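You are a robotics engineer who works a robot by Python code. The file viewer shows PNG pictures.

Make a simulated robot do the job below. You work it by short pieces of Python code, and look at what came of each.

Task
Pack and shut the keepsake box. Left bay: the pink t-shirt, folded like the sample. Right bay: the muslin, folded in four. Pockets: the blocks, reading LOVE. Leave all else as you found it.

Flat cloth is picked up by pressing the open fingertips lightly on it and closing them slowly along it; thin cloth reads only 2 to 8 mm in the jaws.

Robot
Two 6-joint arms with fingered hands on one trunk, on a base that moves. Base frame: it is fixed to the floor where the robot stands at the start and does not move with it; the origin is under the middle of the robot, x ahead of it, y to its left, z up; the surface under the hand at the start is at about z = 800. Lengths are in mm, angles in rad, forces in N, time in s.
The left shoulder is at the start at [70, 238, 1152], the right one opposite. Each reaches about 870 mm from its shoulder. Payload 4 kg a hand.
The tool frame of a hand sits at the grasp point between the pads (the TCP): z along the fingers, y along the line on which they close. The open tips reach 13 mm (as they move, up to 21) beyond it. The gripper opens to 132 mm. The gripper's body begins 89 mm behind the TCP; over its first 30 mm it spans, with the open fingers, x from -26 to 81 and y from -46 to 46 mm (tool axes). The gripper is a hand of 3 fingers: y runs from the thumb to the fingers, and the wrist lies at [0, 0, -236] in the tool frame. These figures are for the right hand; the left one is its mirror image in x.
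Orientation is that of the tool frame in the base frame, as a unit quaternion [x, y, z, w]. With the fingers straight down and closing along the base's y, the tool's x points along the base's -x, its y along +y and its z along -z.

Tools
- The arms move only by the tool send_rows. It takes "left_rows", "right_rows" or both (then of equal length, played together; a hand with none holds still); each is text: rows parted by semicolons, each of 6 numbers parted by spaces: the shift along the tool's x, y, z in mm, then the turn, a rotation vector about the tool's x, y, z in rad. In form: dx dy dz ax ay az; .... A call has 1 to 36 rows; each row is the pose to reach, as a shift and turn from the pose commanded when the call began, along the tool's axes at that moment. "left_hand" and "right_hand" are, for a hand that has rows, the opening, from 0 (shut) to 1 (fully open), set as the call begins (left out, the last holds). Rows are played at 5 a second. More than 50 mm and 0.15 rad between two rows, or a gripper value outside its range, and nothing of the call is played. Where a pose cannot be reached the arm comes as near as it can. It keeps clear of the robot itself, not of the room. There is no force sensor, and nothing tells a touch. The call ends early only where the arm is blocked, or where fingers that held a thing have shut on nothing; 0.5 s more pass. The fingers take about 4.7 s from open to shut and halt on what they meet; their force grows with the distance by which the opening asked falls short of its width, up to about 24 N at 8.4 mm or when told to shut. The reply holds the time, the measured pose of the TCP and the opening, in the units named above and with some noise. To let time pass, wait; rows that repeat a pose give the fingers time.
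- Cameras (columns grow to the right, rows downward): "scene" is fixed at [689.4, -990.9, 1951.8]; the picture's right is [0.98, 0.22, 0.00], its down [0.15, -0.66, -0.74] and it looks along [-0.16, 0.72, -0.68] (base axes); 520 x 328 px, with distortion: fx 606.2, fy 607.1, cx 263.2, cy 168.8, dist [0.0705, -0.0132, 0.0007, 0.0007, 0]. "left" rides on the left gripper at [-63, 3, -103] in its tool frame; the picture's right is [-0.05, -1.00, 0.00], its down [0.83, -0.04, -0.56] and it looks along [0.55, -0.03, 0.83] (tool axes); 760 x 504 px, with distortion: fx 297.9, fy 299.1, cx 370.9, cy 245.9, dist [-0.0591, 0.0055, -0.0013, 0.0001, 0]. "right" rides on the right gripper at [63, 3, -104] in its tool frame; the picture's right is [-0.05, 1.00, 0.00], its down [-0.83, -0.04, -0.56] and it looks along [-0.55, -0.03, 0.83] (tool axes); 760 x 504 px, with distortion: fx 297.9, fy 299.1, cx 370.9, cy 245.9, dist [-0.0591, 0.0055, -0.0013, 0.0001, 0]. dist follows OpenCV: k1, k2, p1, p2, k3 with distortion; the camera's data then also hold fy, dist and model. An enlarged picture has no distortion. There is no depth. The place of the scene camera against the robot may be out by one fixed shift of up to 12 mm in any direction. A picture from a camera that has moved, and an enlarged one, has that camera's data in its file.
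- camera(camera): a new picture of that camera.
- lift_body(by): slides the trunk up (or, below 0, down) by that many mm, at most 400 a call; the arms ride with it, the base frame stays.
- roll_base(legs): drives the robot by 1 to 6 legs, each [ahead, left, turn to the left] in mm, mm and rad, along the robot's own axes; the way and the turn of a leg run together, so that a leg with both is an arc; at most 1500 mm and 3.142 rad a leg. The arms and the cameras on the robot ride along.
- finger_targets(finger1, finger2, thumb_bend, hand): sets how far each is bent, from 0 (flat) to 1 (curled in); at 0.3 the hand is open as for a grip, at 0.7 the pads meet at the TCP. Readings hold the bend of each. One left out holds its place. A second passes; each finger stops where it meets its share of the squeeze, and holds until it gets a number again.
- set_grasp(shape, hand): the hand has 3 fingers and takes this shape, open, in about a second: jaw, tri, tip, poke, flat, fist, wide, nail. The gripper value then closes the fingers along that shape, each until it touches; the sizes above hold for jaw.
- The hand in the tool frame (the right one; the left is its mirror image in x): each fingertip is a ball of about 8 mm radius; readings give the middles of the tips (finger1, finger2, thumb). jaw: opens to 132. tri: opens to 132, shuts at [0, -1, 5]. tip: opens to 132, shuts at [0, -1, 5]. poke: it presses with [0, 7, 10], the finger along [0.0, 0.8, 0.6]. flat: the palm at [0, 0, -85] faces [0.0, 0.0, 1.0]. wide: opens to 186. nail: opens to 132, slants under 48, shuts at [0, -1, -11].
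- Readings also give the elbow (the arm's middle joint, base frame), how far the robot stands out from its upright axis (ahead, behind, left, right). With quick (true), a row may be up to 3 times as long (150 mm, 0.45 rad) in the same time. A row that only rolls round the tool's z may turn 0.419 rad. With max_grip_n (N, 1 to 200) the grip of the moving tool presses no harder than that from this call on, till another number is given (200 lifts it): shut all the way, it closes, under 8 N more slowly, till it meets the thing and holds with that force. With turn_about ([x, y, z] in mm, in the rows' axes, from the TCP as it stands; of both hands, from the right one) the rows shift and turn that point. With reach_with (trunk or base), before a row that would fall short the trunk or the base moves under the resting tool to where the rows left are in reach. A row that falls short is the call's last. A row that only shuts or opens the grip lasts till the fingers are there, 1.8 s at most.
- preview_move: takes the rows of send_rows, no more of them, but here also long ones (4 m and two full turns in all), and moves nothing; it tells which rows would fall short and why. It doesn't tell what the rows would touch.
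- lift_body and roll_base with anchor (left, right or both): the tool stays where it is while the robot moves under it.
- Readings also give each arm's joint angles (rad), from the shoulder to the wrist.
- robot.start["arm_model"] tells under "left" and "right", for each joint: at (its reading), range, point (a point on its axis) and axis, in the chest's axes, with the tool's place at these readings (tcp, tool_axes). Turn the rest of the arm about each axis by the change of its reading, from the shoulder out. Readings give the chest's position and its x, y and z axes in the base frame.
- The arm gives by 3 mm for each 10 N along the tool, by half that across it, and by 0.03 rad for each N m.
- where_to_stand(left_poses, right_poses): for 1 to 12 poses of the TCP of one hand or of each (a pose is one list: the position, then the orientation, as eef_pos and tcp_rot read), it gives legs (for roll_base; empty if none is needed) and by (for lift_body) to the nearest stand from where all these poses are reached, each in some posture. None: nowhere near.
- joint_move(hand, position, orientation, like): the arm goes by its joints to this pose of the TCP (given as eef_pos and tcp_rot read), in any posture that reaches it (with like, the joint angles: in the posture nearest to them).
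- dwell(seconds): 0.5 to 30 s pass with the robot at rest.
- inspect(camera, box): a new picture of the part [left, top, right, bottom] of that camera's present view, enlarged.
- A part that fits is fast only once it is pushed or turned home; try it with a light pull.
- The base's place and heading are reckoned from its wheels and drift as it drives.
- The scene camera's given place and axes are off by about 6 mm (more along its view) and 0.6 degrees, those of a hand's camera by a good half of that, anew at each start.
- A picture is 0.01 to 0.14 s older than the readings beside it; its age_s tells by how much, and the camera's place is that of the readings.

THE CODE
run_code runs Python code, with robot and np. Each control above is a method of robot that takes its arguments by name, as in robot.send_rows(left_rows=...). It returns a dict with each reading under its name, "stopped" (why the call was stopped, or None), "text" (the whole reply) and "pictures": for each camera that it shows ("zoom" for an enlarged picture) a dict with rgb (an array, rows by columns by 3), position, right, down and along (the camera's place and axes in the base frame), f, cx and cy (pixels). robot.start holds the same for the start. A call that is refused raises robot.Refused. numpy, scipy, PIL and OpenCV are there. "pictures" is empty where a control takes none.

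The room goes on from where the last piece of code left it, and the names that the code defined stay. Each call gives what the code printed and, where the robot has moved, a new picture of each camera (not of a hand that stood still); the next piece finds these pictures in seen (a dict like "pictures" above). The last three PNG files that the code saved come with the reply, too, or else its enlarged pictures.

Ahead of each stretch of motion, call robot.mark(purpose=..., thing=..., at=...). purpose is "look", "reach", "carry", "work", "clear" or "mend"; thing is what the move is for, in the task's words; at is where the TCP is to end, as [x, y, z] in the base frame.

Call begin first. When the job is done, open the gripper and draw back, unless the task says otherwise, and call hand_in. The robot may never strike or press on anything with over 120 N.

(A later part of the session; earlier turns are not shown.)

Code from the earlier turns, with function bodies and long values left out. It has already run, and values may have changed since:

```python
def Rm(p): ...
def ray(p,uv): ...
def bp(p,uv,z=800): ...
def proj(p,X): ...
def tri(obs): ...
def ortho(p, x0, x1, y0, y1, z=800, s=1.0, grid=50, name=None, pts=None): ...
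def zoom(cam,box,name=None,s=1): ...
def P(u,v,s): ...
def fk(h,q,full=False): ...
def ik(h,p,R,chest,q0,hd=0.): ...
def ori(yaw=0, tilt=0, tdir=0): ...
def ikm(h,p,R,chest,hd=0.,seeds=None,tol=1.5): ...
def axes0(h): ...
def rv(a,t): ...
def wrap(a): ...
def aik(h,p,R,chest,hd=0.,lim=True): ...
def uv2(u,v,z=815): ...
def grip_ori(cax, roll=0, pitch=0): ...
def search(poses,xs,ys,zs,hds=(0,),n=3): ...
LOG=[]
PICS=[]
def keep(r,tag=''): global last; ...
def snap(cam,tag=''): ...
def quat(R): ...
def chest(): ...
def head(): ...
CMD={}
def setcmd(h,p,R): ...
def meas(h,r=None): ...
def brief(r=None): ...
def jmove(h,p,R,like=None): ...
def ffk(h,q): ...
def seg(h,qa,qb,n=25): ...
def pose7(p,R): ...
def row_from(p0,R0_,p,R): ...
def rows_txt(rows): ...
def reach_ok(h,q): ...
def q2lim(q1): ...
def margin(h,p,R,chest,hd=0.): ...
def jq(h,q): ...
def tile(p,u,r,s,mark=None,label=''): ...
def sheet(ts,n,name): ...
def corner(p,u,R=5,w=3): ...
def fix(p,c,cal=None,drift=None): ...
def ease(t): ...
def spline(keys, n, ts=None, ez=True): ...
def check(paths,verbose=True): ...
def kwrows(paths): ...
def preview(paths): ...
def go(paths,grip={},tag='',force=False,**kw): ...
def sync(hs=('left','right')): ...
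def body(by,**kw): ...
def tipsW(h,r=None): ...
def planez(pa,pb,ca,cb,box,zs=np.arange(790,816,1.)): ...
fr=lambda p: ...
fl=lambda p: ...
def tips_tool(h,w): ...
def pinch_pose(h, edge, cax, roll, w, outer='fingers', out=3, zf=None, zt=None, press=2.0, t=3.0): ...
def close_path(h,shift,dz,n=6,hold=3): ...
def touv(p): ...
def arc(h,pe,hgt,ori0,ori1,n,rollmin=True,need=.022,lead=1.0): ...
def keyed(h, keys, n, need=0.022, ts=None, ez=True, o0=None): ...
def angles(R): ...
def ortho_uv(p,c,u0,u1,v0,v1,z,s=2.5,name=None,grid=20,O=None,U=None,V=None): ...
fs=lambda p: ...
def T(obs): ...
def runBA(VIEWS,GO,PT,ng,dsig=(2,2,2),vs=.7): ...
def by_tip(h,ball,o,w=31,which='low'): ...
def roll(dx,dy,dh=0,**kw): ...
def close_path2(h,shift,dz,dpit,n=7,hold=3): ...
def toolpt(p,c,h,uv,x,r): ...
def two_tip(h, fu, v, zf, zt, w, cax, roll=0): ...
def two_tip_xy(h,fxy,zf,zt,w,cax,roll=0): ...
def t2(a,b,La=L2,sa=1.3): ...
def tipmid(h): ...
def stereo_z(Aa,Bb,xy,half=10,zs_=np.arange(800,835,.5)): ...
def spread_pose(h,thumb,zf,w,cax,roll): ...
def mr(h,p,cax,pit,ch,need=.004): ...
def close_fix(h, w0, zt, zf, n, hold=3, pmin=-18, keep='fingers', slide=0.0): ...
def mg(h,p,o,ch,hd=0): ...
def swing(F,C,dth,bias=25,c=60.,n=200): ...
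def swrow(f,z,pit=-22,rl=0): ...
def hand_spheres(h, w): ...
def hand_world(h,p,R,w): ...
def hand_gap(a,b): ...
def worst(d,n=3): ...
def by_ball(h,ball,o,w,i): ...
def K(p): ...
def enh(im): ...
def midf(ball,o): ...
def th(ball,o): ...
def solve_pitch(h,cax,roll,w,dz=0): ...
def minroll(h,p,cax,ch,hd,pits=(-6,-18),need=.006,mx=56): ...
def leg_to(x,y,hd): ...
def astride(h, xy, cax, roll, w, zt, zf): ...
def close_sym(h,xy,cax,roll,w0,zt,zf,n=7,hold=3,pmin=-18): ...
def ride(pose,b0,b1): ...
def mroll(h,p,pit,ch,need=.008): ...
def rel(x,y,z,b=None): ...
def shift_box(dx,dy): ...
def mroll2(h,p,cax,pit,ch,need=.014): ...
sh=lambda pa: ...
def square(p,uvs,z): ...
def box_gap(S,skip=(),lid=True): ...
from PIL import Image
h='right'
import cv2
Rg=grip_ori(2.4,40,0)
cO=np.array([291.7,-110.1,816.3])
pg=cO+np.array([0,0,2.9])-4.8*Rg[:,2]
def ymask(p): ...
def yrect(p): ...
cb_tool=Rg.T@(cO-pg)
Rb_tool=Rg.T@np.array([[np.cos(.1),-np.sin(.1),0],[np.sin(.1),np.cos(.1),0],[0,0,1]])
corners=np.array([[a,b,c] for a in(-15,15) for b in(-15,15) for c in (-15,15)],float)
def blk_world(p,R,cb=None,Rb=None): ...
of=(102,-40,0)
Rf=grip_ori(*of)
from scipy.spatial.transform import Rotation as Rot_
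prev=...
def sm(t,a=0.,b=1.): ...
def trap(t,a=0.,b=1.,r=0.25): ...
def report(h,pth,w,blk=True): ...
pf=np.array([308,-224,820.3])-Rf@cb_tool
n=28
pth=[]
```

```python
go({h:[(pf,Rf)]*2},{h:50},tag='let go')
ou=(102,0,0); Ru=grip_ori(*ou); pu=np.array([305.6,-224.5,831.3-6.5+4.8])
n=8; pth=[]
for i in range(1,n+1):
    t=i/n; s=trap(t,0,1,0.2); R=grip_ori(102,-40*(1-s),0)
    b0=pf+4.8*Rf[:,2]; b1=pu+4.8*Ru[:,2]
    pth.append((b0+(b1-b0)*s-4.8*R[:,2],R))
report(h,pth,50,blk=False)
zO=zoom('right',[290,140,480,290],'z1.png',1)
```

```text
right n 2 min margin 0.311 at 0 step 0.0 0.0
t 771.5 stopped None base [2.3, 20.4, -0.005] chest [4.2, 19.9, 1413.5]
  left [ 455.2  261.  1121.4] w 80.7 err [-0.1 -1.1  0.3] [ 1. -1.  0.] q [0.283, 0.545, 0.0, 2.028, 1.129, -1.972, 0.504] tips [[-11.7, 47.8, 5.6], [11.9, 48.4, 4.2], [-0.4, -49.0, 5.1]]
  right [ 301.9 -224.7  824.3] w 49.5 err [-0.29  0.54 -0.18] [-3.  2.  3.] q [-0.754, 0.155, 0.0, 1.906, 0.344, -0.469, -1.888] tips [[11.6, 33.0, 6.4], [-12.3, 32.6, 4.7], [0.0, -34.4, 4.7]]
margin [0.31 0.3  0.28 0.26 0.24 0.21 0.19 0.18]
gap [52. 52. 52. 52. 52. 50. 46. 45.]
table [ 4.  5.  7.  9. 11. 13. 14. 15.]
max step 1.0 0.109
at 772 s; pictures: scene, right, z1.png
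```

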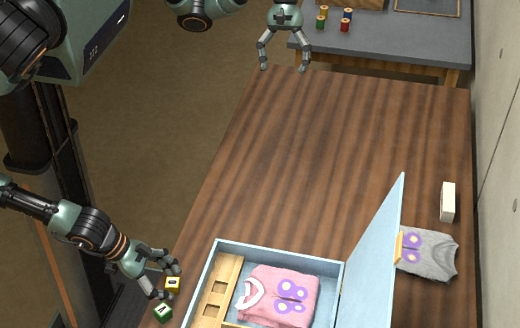

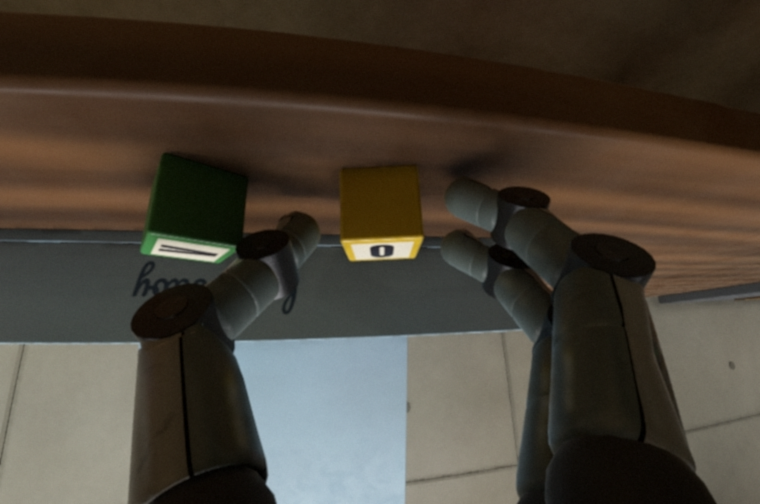

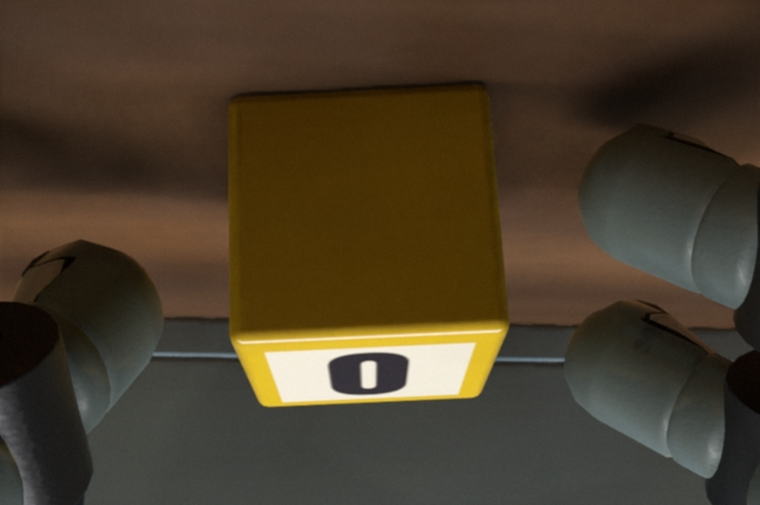

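```python
robot.mark(purpose="reach", thing="O block", at=[float(v) for v in pu])
go({h:pth},tag='upright')
zO=zoom('right',[290,150,480,300],'z1.png',1)
def label_corners(p,seed=None,thr=None):
    """sub-pixel corners of the white label nearest to seed"""
    a=p['rgb'].astype(float); mn=a.min(2); mx=a.max(2)
    g=cv2.GaussianBlur(mn,(0,0),1.0)
    if thr is None:
        thr=0.72*np.percentile(g,99)
    m=(g>thr).astype(np.uint8)
    m=cv2.morphologyEx(m,cv2.MORPH_OPEN,np.ones((5,5),np.uint8))
    cs,_=cv2.findContours(m,cv2.RETR_EXTERNAL,cv2.CHAIN_APPROX_NONE)
    cs=[c for c in cs if cv2.contourArea(c)>400]
    if seed is None: c=max(cs,key=cv2.contourArea)
    else: c=min(cs,key=lambda c:np.linalg.norm(c[:,0].mean(0)-seed))
    hull=cv2.convexHull(c); eps=2
    while True:
        q=cv2.approxPolyDP(hull,eps,True)
        if len(q)<=4: break
        eps*=1.2
    q=q[:,0].astype(float)
    from scipy.ndimage import map_coordinates as mc
    lines=[]; cen=q.mean(0)
    for i in range(4):
        A,B=q[i],q[(i+1)%4]; d=(B-A)/np.linalg.norm(B-A); nn=np.array([-d[1],d[0]])
        if nn@(A-cen)<0: nn=-nn
        pts=[]
        for t in np.linspace(0.12,0.88,25):
            s=np.linspace(-6,6,49); X=A+(B-A)*t+s[:,None]*nn
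            v=mc(g,[X[:,1],X[:,0]],order=1); dv=-np.gradient(v); dv=np.clip(dv-0.4*dv.max(),0,None)
            pts.append(A+(B-A)*t+nn*(dv@s)/dv.sum())
        vx,vy,x0,y0=cv2.fitLine(np.array(pts,np.float32),cv2.DIST_HUBER,0,0.01,0.01).ravel()
        lines.append(np.cross([x0,y0,1],[x0+vx,y0+vy,1]))
    out=[]
    for i in range(4):
        X=np.cross(lines[i-1],lines[i]); out.append(X[:2]/X[2])
    return np.array(out)
q=label_corners(zO); print(np.round(q,1))
zf=fix(zO,'right')
for z in (831.3,): print(square(zf,[tuple(u) for u in q],z))
```

```text
right n 8 min margin 0.179 at 7 step 1.0 0.109
t 773.5 stopped None base [2.3, 20.4, -0.005] chest [4.9, 20.1, 1413.5]
  left [ 455.2  261.1 1121.5] w 80.7 err [-0.1 -1.   0.4] [ 1. -1.  0.] q [0.281, 0.548, 0.0, 2.032, 1.131, -1.97, 0.506] tips [[-11.7, 47.8, 5.6], [11.9, 48.4, 4.2], [-0.4, -49.0, 5.1]]
  right [ 306.  -223.8  830.4] w 49.5 err [0.4 0.7 0.8] [-2. -0.  1.] q [-0.354, 0.023, 0.0, 1.908, 0.021, -1.552, -1.777] tips [[11.6, 33.0, 6.4], [-12.3, 32.6, 4.7], [0.0, -34.4, 4.7]]
[[465.4 187.4]
 [462.9 271.9]
 [264.7 261.1]
 [258.  197.4]]
(array([ 297.3 , -225.36]), np.float64(10.3), array([11.1, 23.4,  8.3, 23.3]))
at 774 s; pictures: scene, right, z1.png
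```

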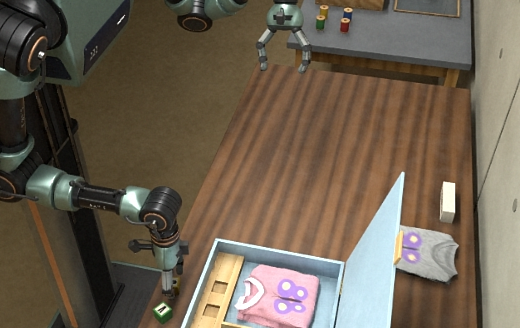

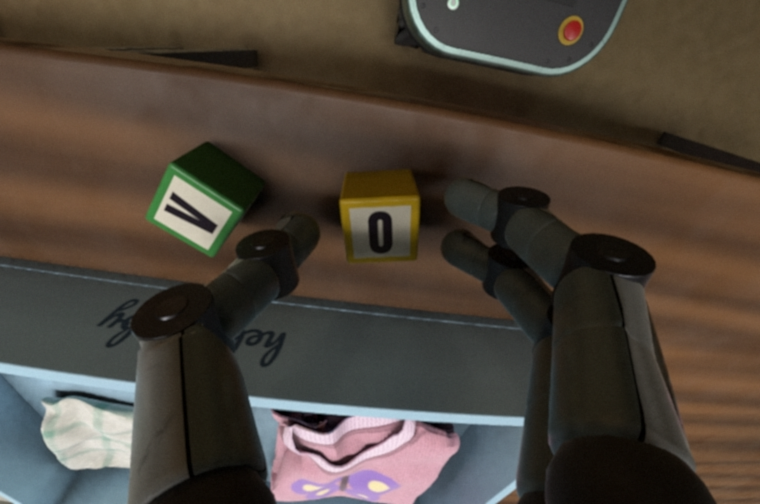

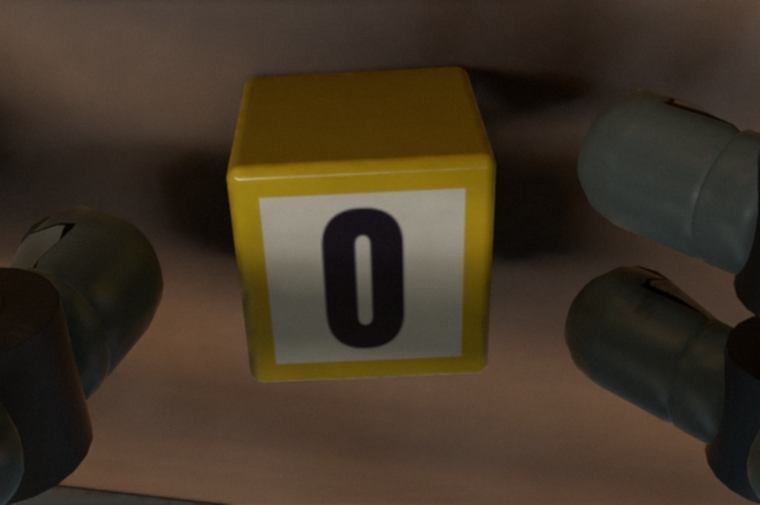

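```python
from scipy.ndimage import map_coordinates as mc
def refine_quad(p,q,rad=6,chan='min'):
    a=p['rgb'].astype(float)
    g=a.min(2) if chan=='min' else a.mean(2)
    g=cv2.GaussianBlur(g,(0,0),1.0); q=np.array(q,float)
    for it in range(2):
        lines=[]; cen=q.mean(0)
        for i in range(4):
            A,B=q[i],q[(i+1)%4]; d=(B-A)/np.linalg.norm(B-A); nn=np.array([-d[1],d[0]])
            if nn@(A-cen)<0: nn=-nn
            pts=[]
            for t in np.linspace(0.1,0.9,25):
                s=np.linspace(-rad,rad,8*rad+1); X=A+(B-A)*t+s[:,None]*nn
                v=mc(g,[X[:,1],X[:,0]],order=1); dv=-np.gradient(v); dv=np.clip(dv-0.4*dv.max(),1e-9,None)
                pts.append(A+(B-A)*t+nn*(dv@s)/dv.sum())
            vx,vy,x0,y0=cv2.fitLine(np.array(pts,np.float32),cv2.DIST_HUBER,0,0.01,0.01).ravel()
            lines.append(np.cross([x0,y0,1],[x0+vx,y0+vy,1]))
        q=np.array([(lambda X:X[:2]/X[2])(np.cross(lines[i-1],lines[i])) for i in range(4)])
    return q
q=refine_quad(zO,[(259,198),(466,188),(462,357),(276,363)]); print(np.round(q,1))
for z in (830.3,831.3,832.3): print(z,square(zf,[tuple(u) for u in q],z))
print('cube',square(zf,[(226,172),(497,157),(488,372),(252,383)],831.3))
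print(np.round(tipsW('right'),1))
im=zO['rgb'].copy(); im=np.clip(im*1.8,0,255).astype(np.uint8)
for t in np.array(tipsW('right')):
    uv=np.array(proj(zf,t)).ravel(); d=np.dot(t-np.array(zf['position']),zf['along']); cv2.circle(im,(int(uv[0]),int(uv[1])),int(zf['f']*8/d),(0,255,0),1)
Image.fromarray(im).resize((1520,1010),Image.LANCZOS).save('z1.png')
```

```text
[[258.1 197.4]
 [465.2 187.5]
 [461.1 356. ]
 [275.5 364. ]]
830.3 (array([ 304.6, -223.8]), np.float64(12.0), array([23.5, 23.6, 23.6, 23.6]))
831.3 (array([ 304.  , -223.93]), np.float64(12.0), array([23.3, 23.4, 23.3, 23.4]))
832.3 (array([ 303.39, -224.07]), np.float64(12.0), array([23.1, 23.2, 23.1, 23.2]))
cube (array([ 303.66, -223.92]), np.float64(12.2), array([30. , 29.6, 30. , 29.6]))
[[ 287.8 -194.   823.9]
 [ 311.2 -189.4  825.6]
 [ 313.2 -257.5  825.8]]
at 774 s; pictures: z1.png
```

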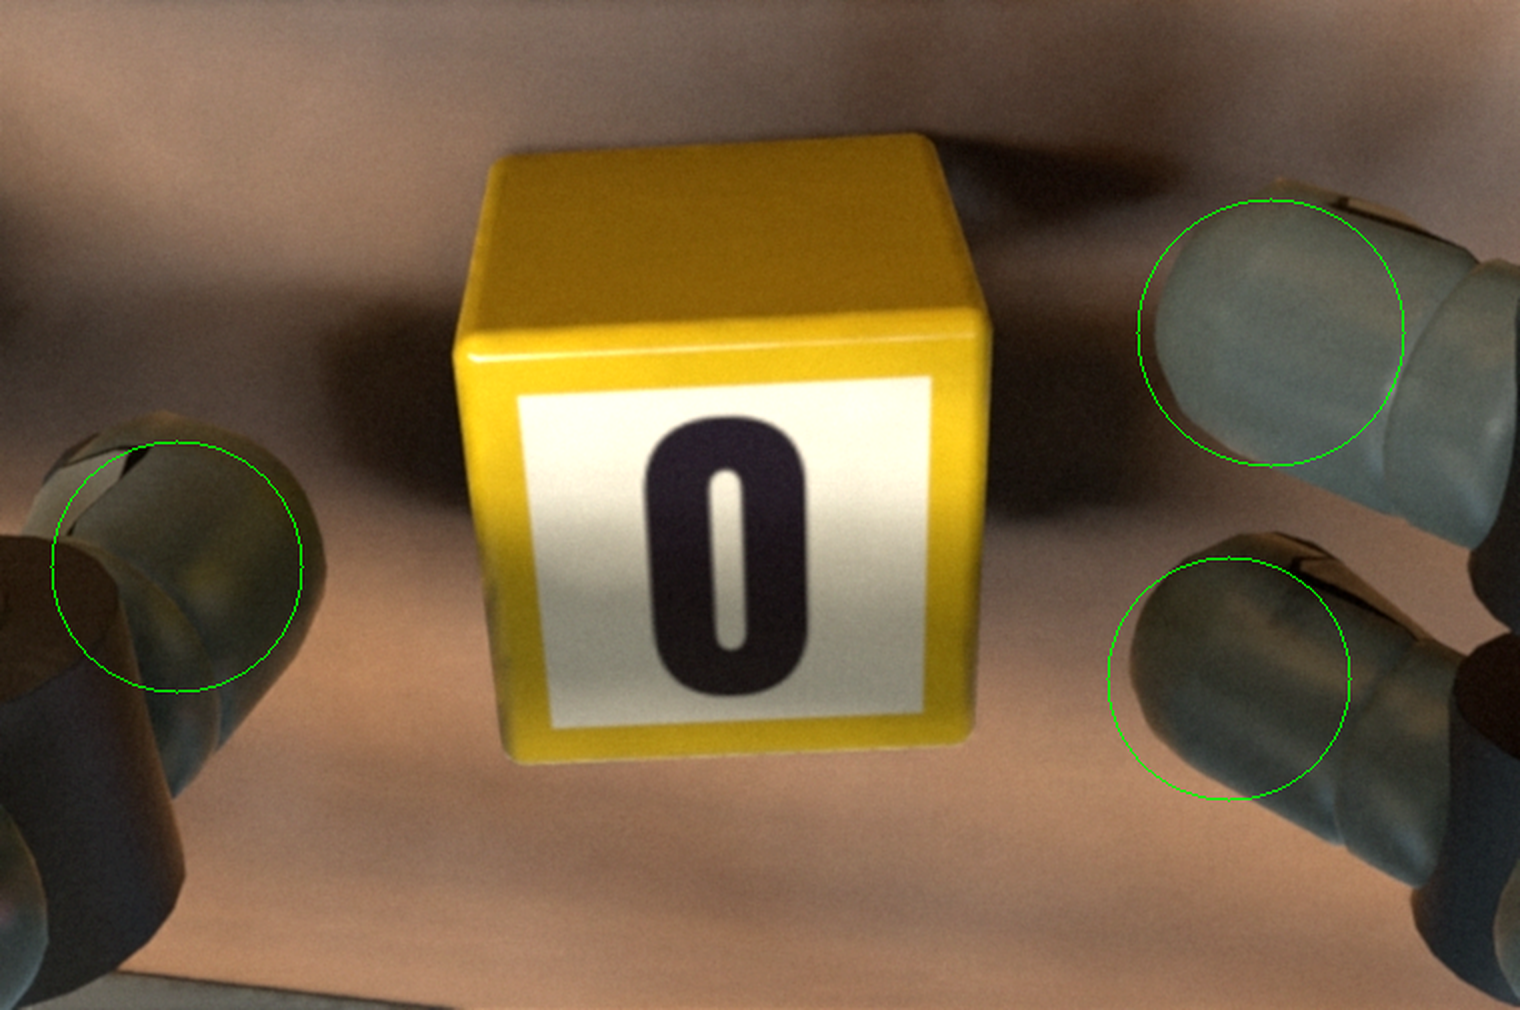

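```python
for i in range(3):
    r=robot.camera(camera='right'); p_=r['pictures']['right']; print(np.array(p_['position']),np.array(p_['along']),[k for k in r.keys()][:12])
print(zO['position'],zO['along'],zO['right'])
p_=last['pictures'].get('right'); print(None if p_ is None else (p_['position'],p_['right'],p_['down'],p_['along']), last['right_eef_pos'], last['right_tcp_rot'])
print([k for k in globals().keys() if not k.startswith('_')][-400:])
```

```text
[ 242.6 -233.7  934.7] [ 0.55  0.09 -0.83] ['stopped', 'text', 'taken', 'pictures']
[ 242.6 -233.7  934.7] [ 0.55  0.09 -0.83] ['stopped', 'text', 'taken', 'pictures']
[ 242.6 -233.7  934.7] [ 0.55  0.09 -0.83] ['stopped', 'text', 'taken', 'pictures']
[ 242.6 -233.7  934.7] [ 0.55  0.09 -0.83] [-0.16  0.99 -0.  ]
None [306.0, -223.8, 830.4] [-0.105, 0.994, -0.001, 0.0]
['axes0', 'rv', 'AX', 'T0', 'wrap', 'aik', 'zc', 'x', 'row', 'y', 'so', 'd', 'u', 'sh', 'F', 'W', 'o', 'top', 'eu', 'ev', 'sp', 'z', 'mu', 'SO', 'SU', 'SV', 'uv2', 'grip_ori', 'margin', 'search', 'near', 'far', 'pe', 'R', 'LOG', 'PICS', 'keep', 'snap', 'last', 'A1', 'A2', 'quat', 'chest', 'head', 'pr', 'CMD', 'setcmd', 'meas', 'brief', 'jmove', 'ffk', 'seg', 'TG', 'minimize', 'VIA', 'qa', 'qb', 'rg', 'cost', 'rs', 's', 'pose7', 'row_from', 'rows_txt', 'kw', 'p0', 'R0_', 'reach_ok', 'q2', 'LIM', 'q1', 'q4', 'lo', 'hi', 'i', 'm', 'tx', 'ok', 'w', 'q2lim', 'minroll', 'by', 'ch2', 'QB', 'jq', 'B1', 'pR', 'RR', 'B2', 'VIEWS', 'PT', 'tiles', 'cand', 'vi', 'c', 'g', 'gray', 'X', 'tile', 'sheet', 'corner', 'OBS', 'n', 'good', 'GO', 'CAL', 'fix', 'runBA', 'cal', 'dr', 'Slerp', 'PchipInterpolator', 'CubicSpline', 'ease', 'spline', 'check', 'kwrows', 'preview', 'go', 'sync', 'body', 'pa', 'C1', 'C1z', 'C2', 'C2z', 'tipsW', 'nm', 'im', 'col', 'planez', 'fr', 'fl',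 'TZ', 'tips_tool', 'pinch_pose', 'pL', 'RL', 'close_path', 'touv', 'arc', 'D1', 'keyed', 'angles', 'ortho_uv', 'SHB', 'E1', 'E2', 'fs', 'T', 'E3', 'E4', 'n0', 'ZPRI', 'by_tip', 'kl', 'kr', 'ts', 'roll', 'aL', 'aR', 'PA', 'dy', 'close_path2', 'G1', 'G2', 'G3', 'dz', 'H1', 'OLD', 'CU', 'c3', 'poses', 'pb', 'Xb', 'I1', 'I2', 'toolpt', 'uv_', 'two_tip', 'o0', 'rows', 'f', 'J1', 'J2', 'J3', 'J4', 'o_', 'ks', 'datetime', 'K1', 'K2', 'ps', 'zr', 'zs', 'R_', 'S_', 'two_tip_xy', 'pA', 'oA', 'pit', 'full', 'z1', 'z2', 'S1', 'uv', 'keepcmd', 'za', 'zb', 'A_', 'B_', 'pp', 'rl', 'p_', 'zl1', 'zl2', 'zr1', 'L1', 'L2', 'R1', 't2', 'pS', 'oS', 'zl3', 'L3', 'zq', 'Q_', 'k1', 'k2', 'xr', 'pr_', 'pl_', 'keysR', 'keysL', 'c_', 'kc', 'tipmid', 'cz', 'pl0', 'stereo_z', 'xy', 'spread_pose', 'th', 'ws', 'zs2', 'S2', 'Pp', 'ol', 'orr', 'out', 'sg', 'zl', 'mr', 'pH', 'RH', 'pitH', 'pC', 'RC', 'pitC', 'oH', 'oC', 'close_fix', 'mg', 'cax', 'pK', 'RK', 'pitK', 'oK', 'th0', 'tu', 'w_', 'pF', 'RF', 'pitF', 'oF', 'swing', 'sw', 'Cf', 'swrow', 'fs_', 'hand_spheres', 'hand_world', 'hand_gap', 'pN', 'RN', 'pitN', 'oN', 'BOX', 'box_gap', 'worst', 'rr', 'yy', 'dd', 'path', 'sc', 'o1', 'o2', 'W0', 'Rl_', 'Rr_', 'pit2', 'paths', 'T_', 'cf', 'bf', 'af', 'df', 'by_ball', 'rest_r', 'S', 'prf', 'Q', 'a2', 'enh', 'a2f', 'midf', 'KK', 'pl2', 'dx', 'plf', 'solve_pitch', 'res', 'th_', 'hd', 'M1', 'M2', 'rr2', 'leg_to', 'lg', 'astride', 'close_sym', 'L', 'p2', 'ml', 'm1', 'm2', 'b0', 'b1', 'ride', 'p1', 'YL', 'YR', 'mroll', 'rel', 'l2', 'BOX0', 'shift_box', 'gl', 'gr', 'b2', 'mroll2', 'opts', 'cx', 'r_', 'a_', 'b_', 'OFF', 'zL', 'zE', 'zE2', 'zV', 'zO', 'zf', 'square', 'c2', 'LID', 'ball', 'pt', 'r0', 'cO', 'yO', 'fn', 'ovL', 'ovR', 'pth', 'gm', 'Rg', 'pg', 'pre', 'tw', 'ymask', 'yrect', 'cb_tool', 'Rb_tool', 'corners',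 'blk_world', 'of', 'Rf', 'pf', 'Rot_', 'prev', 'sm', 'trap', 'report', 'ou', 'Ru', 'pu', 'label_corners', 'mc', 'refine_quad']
at 774 s; pictures: none, as the robot has not moved
```

```python
np.set_printoptions(precision=3,suppress=True)
pm=np.array(last['right_eef_pos']); Rm=Rot_.from_quat(last['right_tcp_rot']).as_matrix()
def camM(p): return np.column_stack([p['right'],p['down'],p['along']])
pn=snap('right'); pnf=fix(pn,'right')
print('raw', Rm.T@(np.array(pn['position'])-pm), Rm.T@camM(pn))
CT_p=Rm.T@(np.array(pnf['position'])-pm); CT_R=Rm.T@camM(pnf); print('fixed',CT_p,CT_R)
def rawM_to(p):
    # rotation from the plain camera to this (maybe enlarged) picture, at the same standstill
    return camM(pn_cur).T@camM(p)
def cmdcam(p,full,pose=None):
    """picture p (full or enlarged) with the camera put on the commanded tool pose"""
    pose=CMD['right'] if pose is None else pose
    D=camM(full).T@camM(p); M=pose[1]@CT_R@D
    q=dict(p); q['position']=pose[0]+pose[1]@CT_p; q['right'],q['down'],q['along']=M[:,0],M[:,1],M[:,2]; return q
zc_=cmdcam(zO,pn); print(camM(pn).T@camM(zO))
print(square(zc_,[tuple(u) for u in q],831.3), CMD['right'][0])
def draw_balls(im,pc,w=None,tips=None):
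    pos,R=CMD['right']
    for t in np.array(last['right_fingertips'] if tips is None else tips):
        X=pos+R@t; uv=np.array(proj(pc,X)).ravel(); d=np.dot(X-np.array(pc['position']),pc['along']); print(np.round(uv,1),round(pc['f']*8/d,1)); cv2.circle(im,(int(round(uv[0])),int(round(uv[1]))),int(pc['f']*8/d),(0,255,0),1)
im=np.clip(zO['rgb']*1.8,0,255).astype(np.uint8); draw_balls(im,zc_,tips=[[12,33,5.3],[-12,33,5.3],[0,-34,4.3]])
Image.fromarray(im).resize((1520,1010),Image.LANCZOS).save('z1.png')
```

```text
Traceback (most recent call last):
  File "code316", line 5, in <module>
    pn=snap('right'); pnf=fix(pn,'right')
                          ~~~^^^^^^^^^^^^
  File "code29", line 7, in fix
    R=Rm(p); q=dict(p)
TypeError: 'numpy.ndarray' object is not callable
at 774 s; pictures: none, as the robot has not moved
```

```python
Rtool=Rm
for nm_,fn_ in (('cols',lambda p: np.column_stack([p['right'],p['down'],p['along']])),('rows',lambda p: np.array([p['right'],p['down'],p['along']]))):
    Rm=fn_; t_=fix(zO,'right'); e_=np.abs(np.array(t_['position'])-zf['position']).max()+np.abs(np.array(t_['along'])-zf['along']).max()+np.abs(np.array(t_['right'])-zf['right']).max()
    print(nm_,e_)
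    if e_<1e-6: good_=fn_
Rm=good_
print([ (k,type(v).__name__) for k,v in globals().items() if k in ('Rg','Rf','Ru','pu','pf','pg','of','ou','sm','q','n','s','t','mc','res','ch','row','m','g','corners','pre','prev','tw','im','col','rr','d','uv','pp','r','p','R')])
fns={k:v for k,v in globals().items() if callable(v) and hasattr(v,'__code__') and v.__code__.co_filename.startswith('code')}
import dis
def gl_names(co):
    out=set(i.argval for i in dis.get_instructions(co) if i.opname=='LOAD_GLOBAL')
    for c_ in co.co_consts:
        if hasattr(c_,'co_code'): out|=gl_names(c_)
    return out
use={}
for k,v in fns.items():
    for nme in gl_names(v.__code__):
        if nme in globals() and not callable(globals()[nme]) and not hasattr(globals()[nme],'__file__'): use.setdefault(nme,[]).append(k)
print(use)
```

```text
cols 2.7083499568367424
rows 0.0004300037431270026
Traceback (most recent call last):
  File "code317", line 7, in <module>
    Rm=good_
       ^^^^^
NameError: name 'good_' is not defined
at 774 s; pictures: none, as the robot has not moved
```

```python
def Rm(p):
    M=np.array([p['right'],p['down'],p['along']],float); U_,_,Vt_=np.linalg.svd(M); return U_@Vt_
t_=fix(zO,'right'); print(np.array(t_['position'])-zf['position'],np.array(t_['along'])-zf['along'],np.array(t_['right'])-zf['right'], np.abs(np.array(t_['along'])-zf['along']).max())
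fns={k:v for k,v in list(globals().items()) if callable(v) and hasattr(v,'__code__') and v.__code__.co_filename.startswith('code')}
import dis
def gl_names(co):
    out=set(i.argval for i in dis.get_instructions(co) if i.opname=='LOAD_GLOBAL')
    for c_ in co.co_consts:
        if hasattr(c_,'co_code'): out|=gl_names(c_)
    return out
use={}
for k_,v_ in fns.items():
    for nme in gl_names(v_.__code__):
        if nme in globals() and not callable(globals()[nme]) and not hasattr(globals()[nme],'__file__'): use.setdefault(nme,[]).append(k_)
print(use); print(sorted(fns))
```

```text
[0. 0. 0.] [0. 0. 0.] [0. 0. 0.] 0.0
{'robot': ['zoom', 'snap', 'jmove', 'reach_ok', 'preview', 'go', 'body', 'roll'], 'AM': ['fk', 'ik', 'axes0', 'aik'], 'IDX': ['ik', 'aik'], 'R0': ['ori'], 'AX': ['aik', 'ffk'], 'T0': ['aik', 'ffk'], 'SO': ['uv2', 'touv', 'ortho_uv'], 'SV': ['uv2', 'touv', 'ortho_uv'], 'SU': ['uv2', 'touv', 'ortho_uv'], 'PICS': ['keep', 'snap'], 'LOG': ['keep', 'snap'], 'last': ['chest', 'head', 'meas', 'brief', 'tipsW', 'leg_to', 'rel'], 'CMD': ['setcmd', 'brief', 'check', 'kwrows', 'close_path', 'arc', 'keyed', 'close_path2', 'tipmid', 'close_fix', 'report'], 'CAL': ['fix', 'runBA'], 'ZPRI': ['runBA'], 'TZ': ['pinch_pose'], 'R1': ['t2'], 'w': ['th', 'midf'], 'h': ['th', 'midf'], 'sw': ['swrow'], 'BOX': ['box_gap', 'shift_box', 'fn'], 'LID': ['box_gap'], 'BOX0': ['shift_box', 'fn'], 'corners': ['blk_world'], 'cb_tool': ['blk_world'], 'Rb_tool': ['blk_world']}
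['K', 'P', 'Rm', 'T', 'aik', 'angles', 'arc', 'astride', 'axes0', 'blk_world', 'body', 'box_gap', 'bp', 'brief', 'by_ball', 'by_tip', 'camM', 'check', 'chest', 'close_fix', 'close_path', 'close_path2', 'close_sym', 'corner', 'ease', 'enh', 'ffk', 'fix', 'fk', 'fl', 'fn', 'fn_', 'fr', 'fs', 'go', 'grip_ori', 'hand_gap', 'hand_spheres', 'hand_world', 'head', 'ik', 'ikm', 'jmove', 'jq', 'keep', 'keyed', 'kwrows', 'label_corners', 'leg_to', 'margin', 'meas', 'mg', 'midf', 'minroll', 'mr', 'mroll', 'mroll2', 'ori', 'ortho', 'ortho_uv', 'pinch_pose', 'planez', 'pose7', 'preview', 'proj', 'q2lim', 'quat', 'ray', 'reach_ok', 'refine_quad', 'rel', 'report', 'ride', 'roll', 'row_from', 'rows_txt', 'runBA', 'rv', 'save', 'search', 'seg', 'setcmd', 'sh', 'sheet', 'shift_box', 'sm', 'snap', 'solve_pitch', 'spline', 'spread_pose', 'square', 'stereo_z', 'swing', 'swrow', 'sync', 't2', 'th', 'tile', 'tipmid', 'tipsW', 'tips_tool', 'toolpt', 'touv', 'trap', 'tri', 'two_tip', 'two_tip_xy', 'uv2', 'worst', 'wrap', 'ymask', 'yrect', 'zoom']
at 774 s; pictures: none, as the robot has not moved
```

```python
def camM(p): return Rm(p).T
pn=snap('right'); pnf=fix(pn,'right')
print('raw', Rtool.T@(np.array(pn['position'])-pm), Rtool.T@camM(pn))
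CT_p=Rtool.T@(np.array(pnf['position'])-pm); CT_R=Rtool.T@camM(pnf); print('fixed',CT_p,CT_R)
def cmdcam(p,full,pose=None):
    """picture p (full or enlarged) with the camera put on the commanded tool pose"""
    pose=CMD['right'] if pose is None else pose
    D=camM(full).T@camM(p); M=pose[1]@CT_R@D
    q=dict(p); q['position']=pose[0]+pose[1]@CT_p; q['right'],q['down'],q['along']=M[:,0],M[:,1],M[:,2]; return q
zc_=cmdcam(zO,pn); print(camM(pn).T@camM(zO))
for z in (830.3,831.3): print(square(zc_,[tuple(u) for u in q],z), CMD['right'][0])
def draw_balls(im,pc,w=None,tips=None):
    pos,R=CMD['right']
    for t in np.array(last['right_fingertips'] if tips is None else tips):
        X=pos+R@t; uv=np.array(proj(pc,X)).ravel(); d=np.dot(X-np.array(pc['position']),pc['along']); print(np.round(uv,1),round(pc['f']*8/d,1)); cv2.circle(im,(int(round(uv[0])),int(round(uv[1]))),int(pc['f']*8/d),(0,255,0),1)
im=np.clip(zO['rgb']*1.8,0,255).astype(np.uint8); draw_balls(im,zc_,tips=[[12,33,5.3],[-12,33,5.3],[0,-34,4.3]])
Image.fromarray(im).resize((1520,1010),Image.LANCZOS).save('z1.png')
```

```text
raw [  64.091    3.358 -104.293] [[-0.05  -0.831 -0.555]
 [ 0.999 -0.043 -0.027]
 [-0.001 -0.555  0.832]]
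fixed [  64.396   -0.424 -101.688] [[-0.054 -0.827 -0.56 ]
 [ 0.999 -0.045 -0.029]
 [-0.001 -0.561  0.828]]
[[ 1.  0. -0.]
 [ 0.  1.  0.]
 [-0.  0.  1.]]
(array([ 303.72 , -224.603]), np.float64(11.9), array([23.4, 23.4, 23.4, 23.4])) [ 305.6 -224.5  829.6]
(array([ 303.116, -224.739]), np.float64(11.9), array([23.1, 23.2, 23.1, 23.2])) [ 305.6 -224.5  829.6]
[638.3 167.8] 68.0
[616.6 335. ] 61.0
[ 91.2 285.3] 63.7
at 774 s; pictures: z1.png
```

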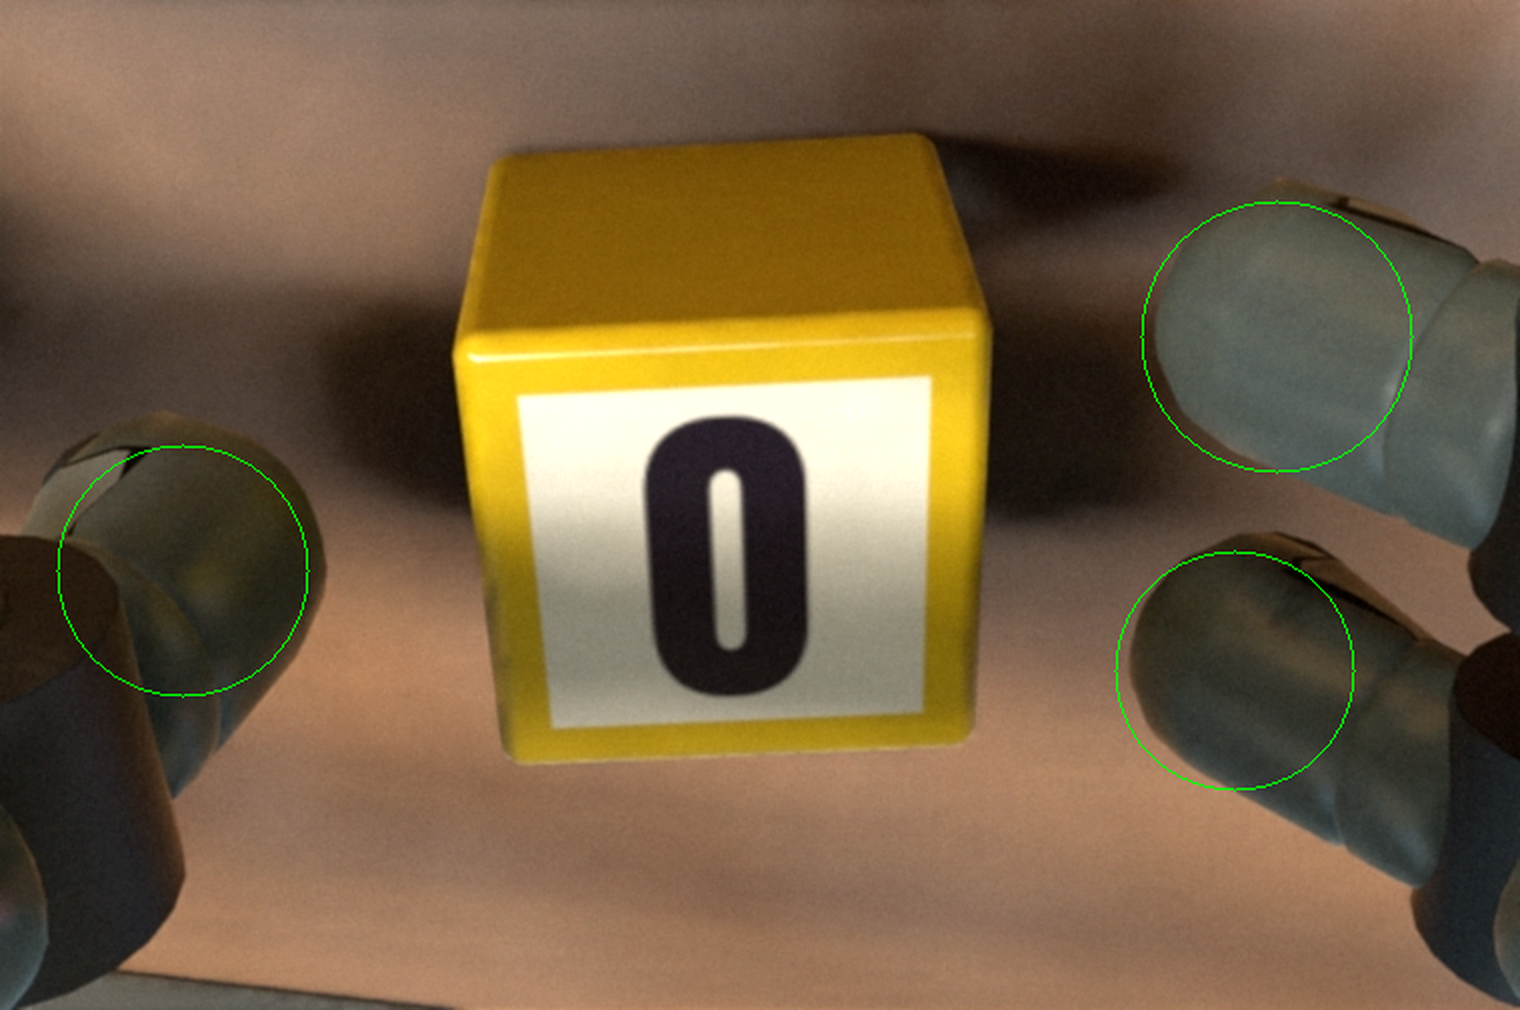

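```python
print(type(PICS),len(PICS),type(LOG),len(LOG))
e=PICS[-1] if isinstance(PICS,list) else list(PICS.items())[-1]
def desc(e,d=0):
    if isinstance(e,dict): return {k:desc(v,d+1) for k,v in list(e.items())[:14]} if d<2 else 'dict'
    if isinstance(e,(list,tuple)): return [desc(v,d+1) for v in e[:6]] if d<2 else 'list'
    if isinstance(e,np.ndarray): return e.shape
    return e if not isinstance(e,str) else e[:20]
print(desc(e)); print(desc(LOG[-1]))
```

```text
<class 'list'> 152 <class 'list'> 220
['', 'right', {'position': (3,), 'right': (3,), 'down': (3,), 'along': (3,), 'f': 297.9, 'cx': 370.9, 'cy': 245.9, 'fy': 299.1, 'dist': (5,), 'model': 'radial', 'age_s': 0.028, 'rgb': (504, 760, 3)}, {'stopped': None, 'text': 'clock: 773.5\nleft_ee', 'clock': 773.5, 'left_eef_pos': 'list', 'left_tcp_rot': 'list', 'left_grip_width': 80.7, 'left_shape': 'jaw', 'left_bend': 'list', 'left_fingertips': 'list', 'left_joint angles': 'list', 'left_elbow': 'list', 'right_eef_pos': 'list', 'right_tcp_rot': 'list', 'right_grip_width': 49.5}]
['upright', {'stopped': None, 'text': 'clock: 773.5\nleft_ee', 'clock': 773.5, 'left_eef_pos': 'list', 'left_tcp_rot': 'list', 'left_grip_width': 80.7, 'left_shape': 'jaw', 'left_bend': 'list', 'left_fingertips': 'list', 'left_joint angles': 'list', 'left_elbow': 'list', 'right_eef_pos': 'list', 'right_tcp_rot': 'list', 'right_grip_width': 49.5}]
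at 774 s; pictures: none, as the robot has not moved
```

```python
ps_,Rs_=[],[]
for tg,cm,pic,rd in PICS:
    if cm=='right' and rd is not None and 'right_eef_pos' in rd and pic['rgb'].shape==(504,760,3) and abs(pic['f']-297.9)<1:
        Rt_=Rot_.from_quat(rd['right_tcp_rot']).as_matrix(); pf_=fix(pic,'right')
        v=Rt_.T@(np.array(pf_['position'])-rd['right_eef_pos'])
        if np.linalg.norm(v-[63.3,-0.5,-101.5])<4: ps_.append(v); Rs_.append(Rt_.T@camM(pf_))
print(len(ps_),np.mean(ps_,0),np.std(ps_,0))
CT_p=np.mean(ps_,0); CT_R=Rot_.from_matrix(np.array(Rs_)).mean().as_matrix(); print(CT_R)
zc_=cmdcam(zO,pn)
for z in (830.3,831.3): print(square(zc_,[tuple(u) for u in q],z), CMD['right'][0])
tp=np.array([rd['right_fingertips'] for tg,rd in LOG if 'right_fingertips' in rd and abs(rd['right_grip_width']-49.5)<0.3]); print(len(tp),tp.mean(0))
im=np.clip(zO['rgb']*1.8,0,255).astype(np.uint8); draw_balls(im,zc_,tips=[[12,33,5.3],[-12,33,5.3],[0,-34,4.3]])
Image.fromarray(im).resize((1520,1010),Image.LANCZOS).save('z1.png')
```

```text
69 [  63.622   -1.048 -101.616] [0.71  0.495 0.289]
[[-0.055 -0.827 -0.56 ]
 [ 0.998 -0.046 -0.031]
 [-0.    -0.561  0.828]]
(array([ 304.592, -225.259]), np.float64(11.9), array([23.3, 23.4, 23.4, 23.4])) [ 305.6 -224.5  829.6]
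(array([ 303.987, -225.392]), np.float64(11.9), array([23.1, 23.2, 23.1, 23.2])) [ 305.6 -224.5  829.6]
4 [[ 11.8   33.2    6.05]
 [-12.1   32.8    5.  ]
 [  0.05 -34.15   4.1 ]]
[646.3 161.5] 68.3
[623.9 330.1] 61.3
[ 96.6 280.3] 64.0
at 774 s; pictures: z1.png
```

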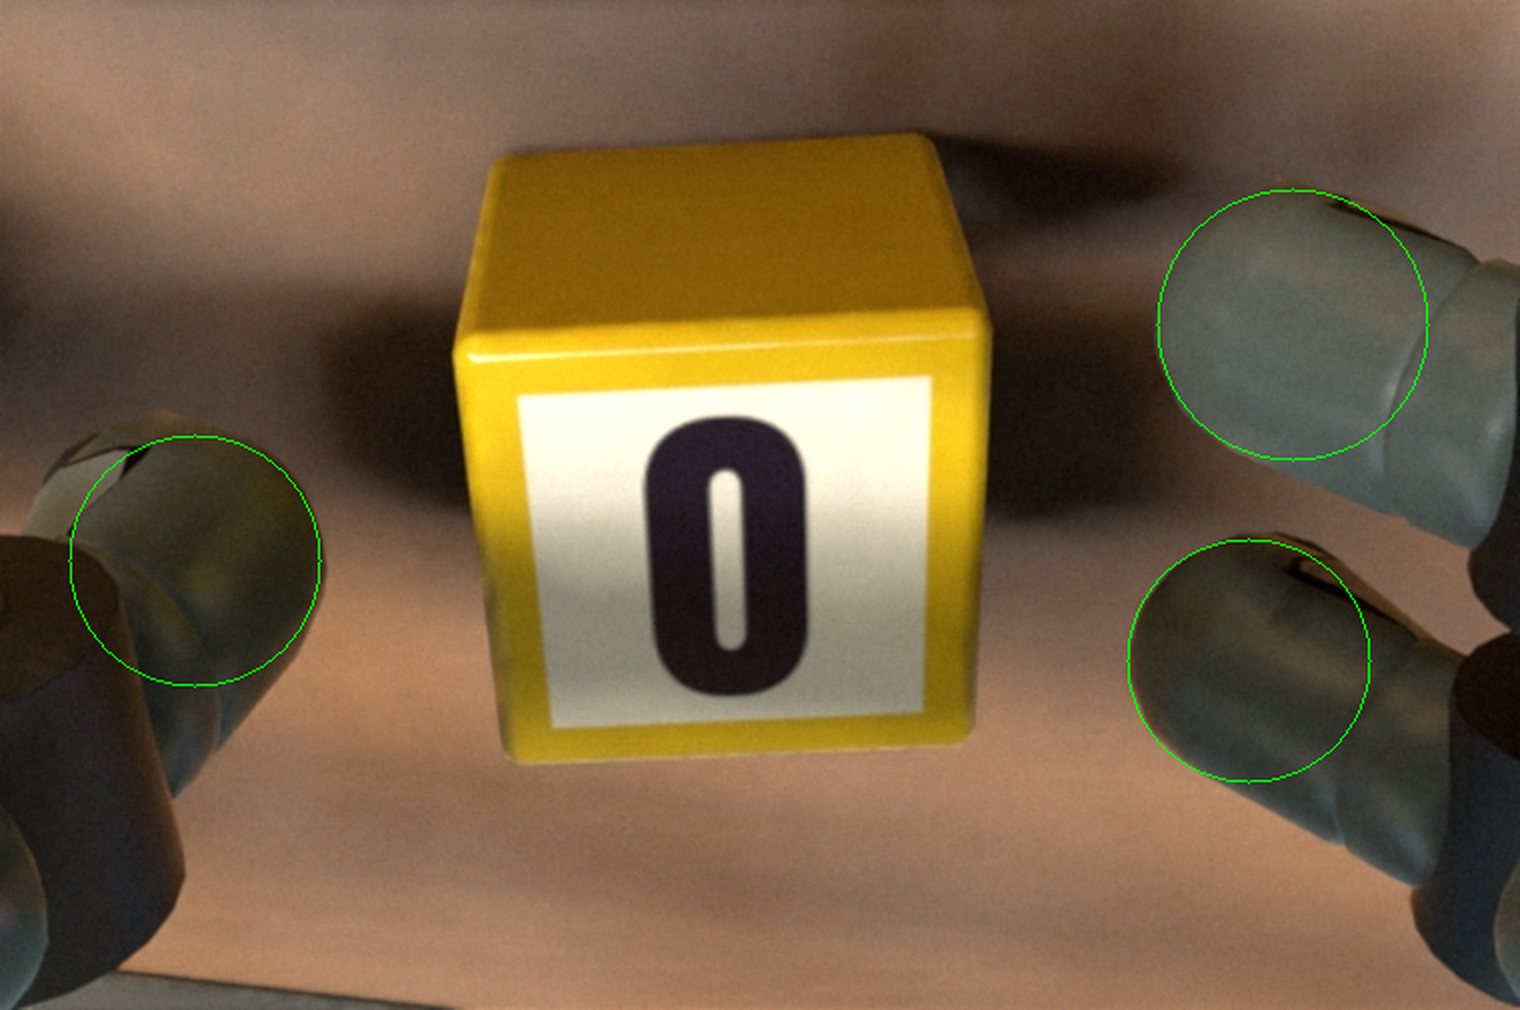

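```python
Ru=grip_ori(101.9,0,0); pu=np.array([304.2,-225.1,829.4])
go({h:[(pu,Ru)]*2},{h:0},tag='shut',max_grip_n=15)
def look(box=(290,150,480,300),name='z1.png',gain=None):
    full=snap('right'); z=zoom('right',list(box)); pc=cmdcam(z,full)
    im=z['rgb'].astype(float); g=gain or min(2.2,200/np.percentile(im,98))
    Image.fromarray(np.clip(im*g,0,255).astype(np.uint8)).save(name); return pc
pc=look()
q=refine_quad(pc,q,rad=14); q=refine_quad(pc,q); print(q)
for z in (830.3,831.3): print(square(pc,[tuple(u) for u in q],z), CMD['right'][0])
```

```text
right n 2 min margin 0.182 at 0 step 1.5 0.002
t 774.4 stopped None base [2.3, 20.4, -0.005] chest [4.9, 20.1, 1413.5]
  left [ 455.3  261.2 1121.4] w 80.7 err [ 0.  -0.9  0.3] [ 1. -1.  0.] q [0.281, 0.546, 0.0, 2.03, 1.131, -1.97, 0.506] tips [[-11.7, 47.8, 5.6], [11.9, 48.4, 4.2], [-0.4, -49.0, 5.1]]
  right [ 304.9 -224.8  829.8] w 30.4 err [0.7 0.3 0.4] [-2. -0.  3.] q [-0.358, 0.026, 0.0, 1.908, 0.024, -1.548, -1.775] tips [[11.6, 22.7, 6.0], [-11.6, 24.6, 4.7], [0.1, -23.9, 4.0]]
[[258.135 213.12 ]
 [464.666 198.835]
 [465.217 365.897]
 [280.112 377.397]]
(array([ 304.775, -225.339]), np.float64(13.2), array([23.5, 23.5, 23.5, 23.5])) [ 304.2 -225.1  829.4]
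(array([ 304.153, -225.477]), np.float64(13.2), array([23.2, 23.3, 23.2, 23.3])) [ 304.2 -225.1  829.4]
at 774 s; pictures: scene, right, z1.png
```

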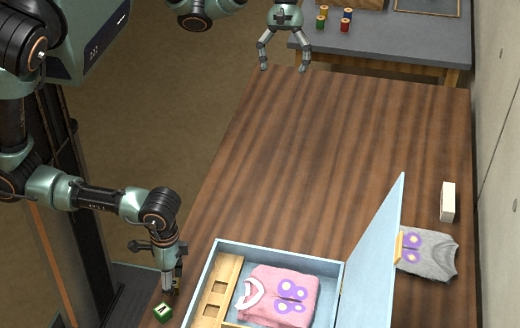

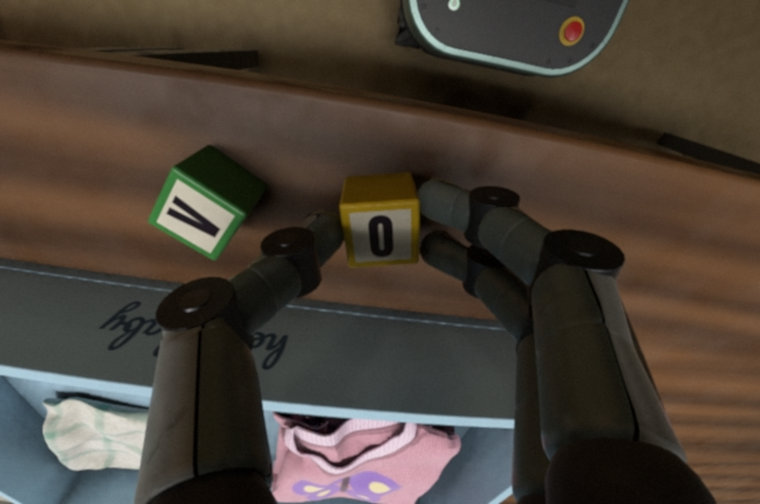

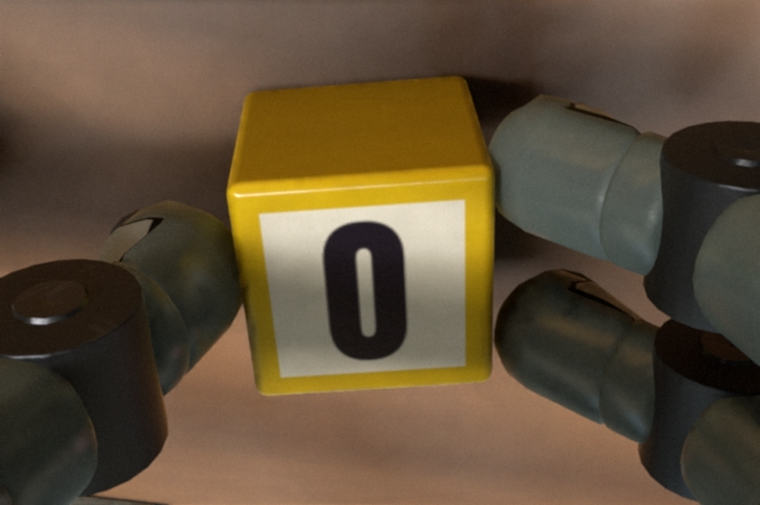

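```python
r=robot.dwell(seconds=0.7); keep('dwell',r) if False else None
print(r['clock'],r['right_grip_width'],r['right_fingertips'],r['right_eef_pos'])
pc=look()
q=refine_quad(pc,q,rad=14); q=refine_quad(pc,q); print(q)
for z in (830.3,831.3): print(square(pc,[tuple(u) for u in q],z), CMD['right'][0])
```

```text
775.2 25.0 [[12.2, 21.1, 5.2], [-11.9, 20.9, 5.2], [0.1, -21.0, 4.1]] [304.9, -224.9, 829.7]
[[259.654 216.024]
 [466.98  199.678]
 [468.953 367.987]
 [282.991 381.392]]
(array([ 305.084, -224.97 ]), np.float64(13.7), array([23.6, 23.8, 23.6, 23.8])) [ 304.2 -225.1  829.4]
(array([ 304.459, -225.111]), np.float64(13.7), array([23.4, 23.5, 23.4, 23.6])) [ 304.2 -225.1  829.4]
at 775 s; pictures: scene, z1.png
```

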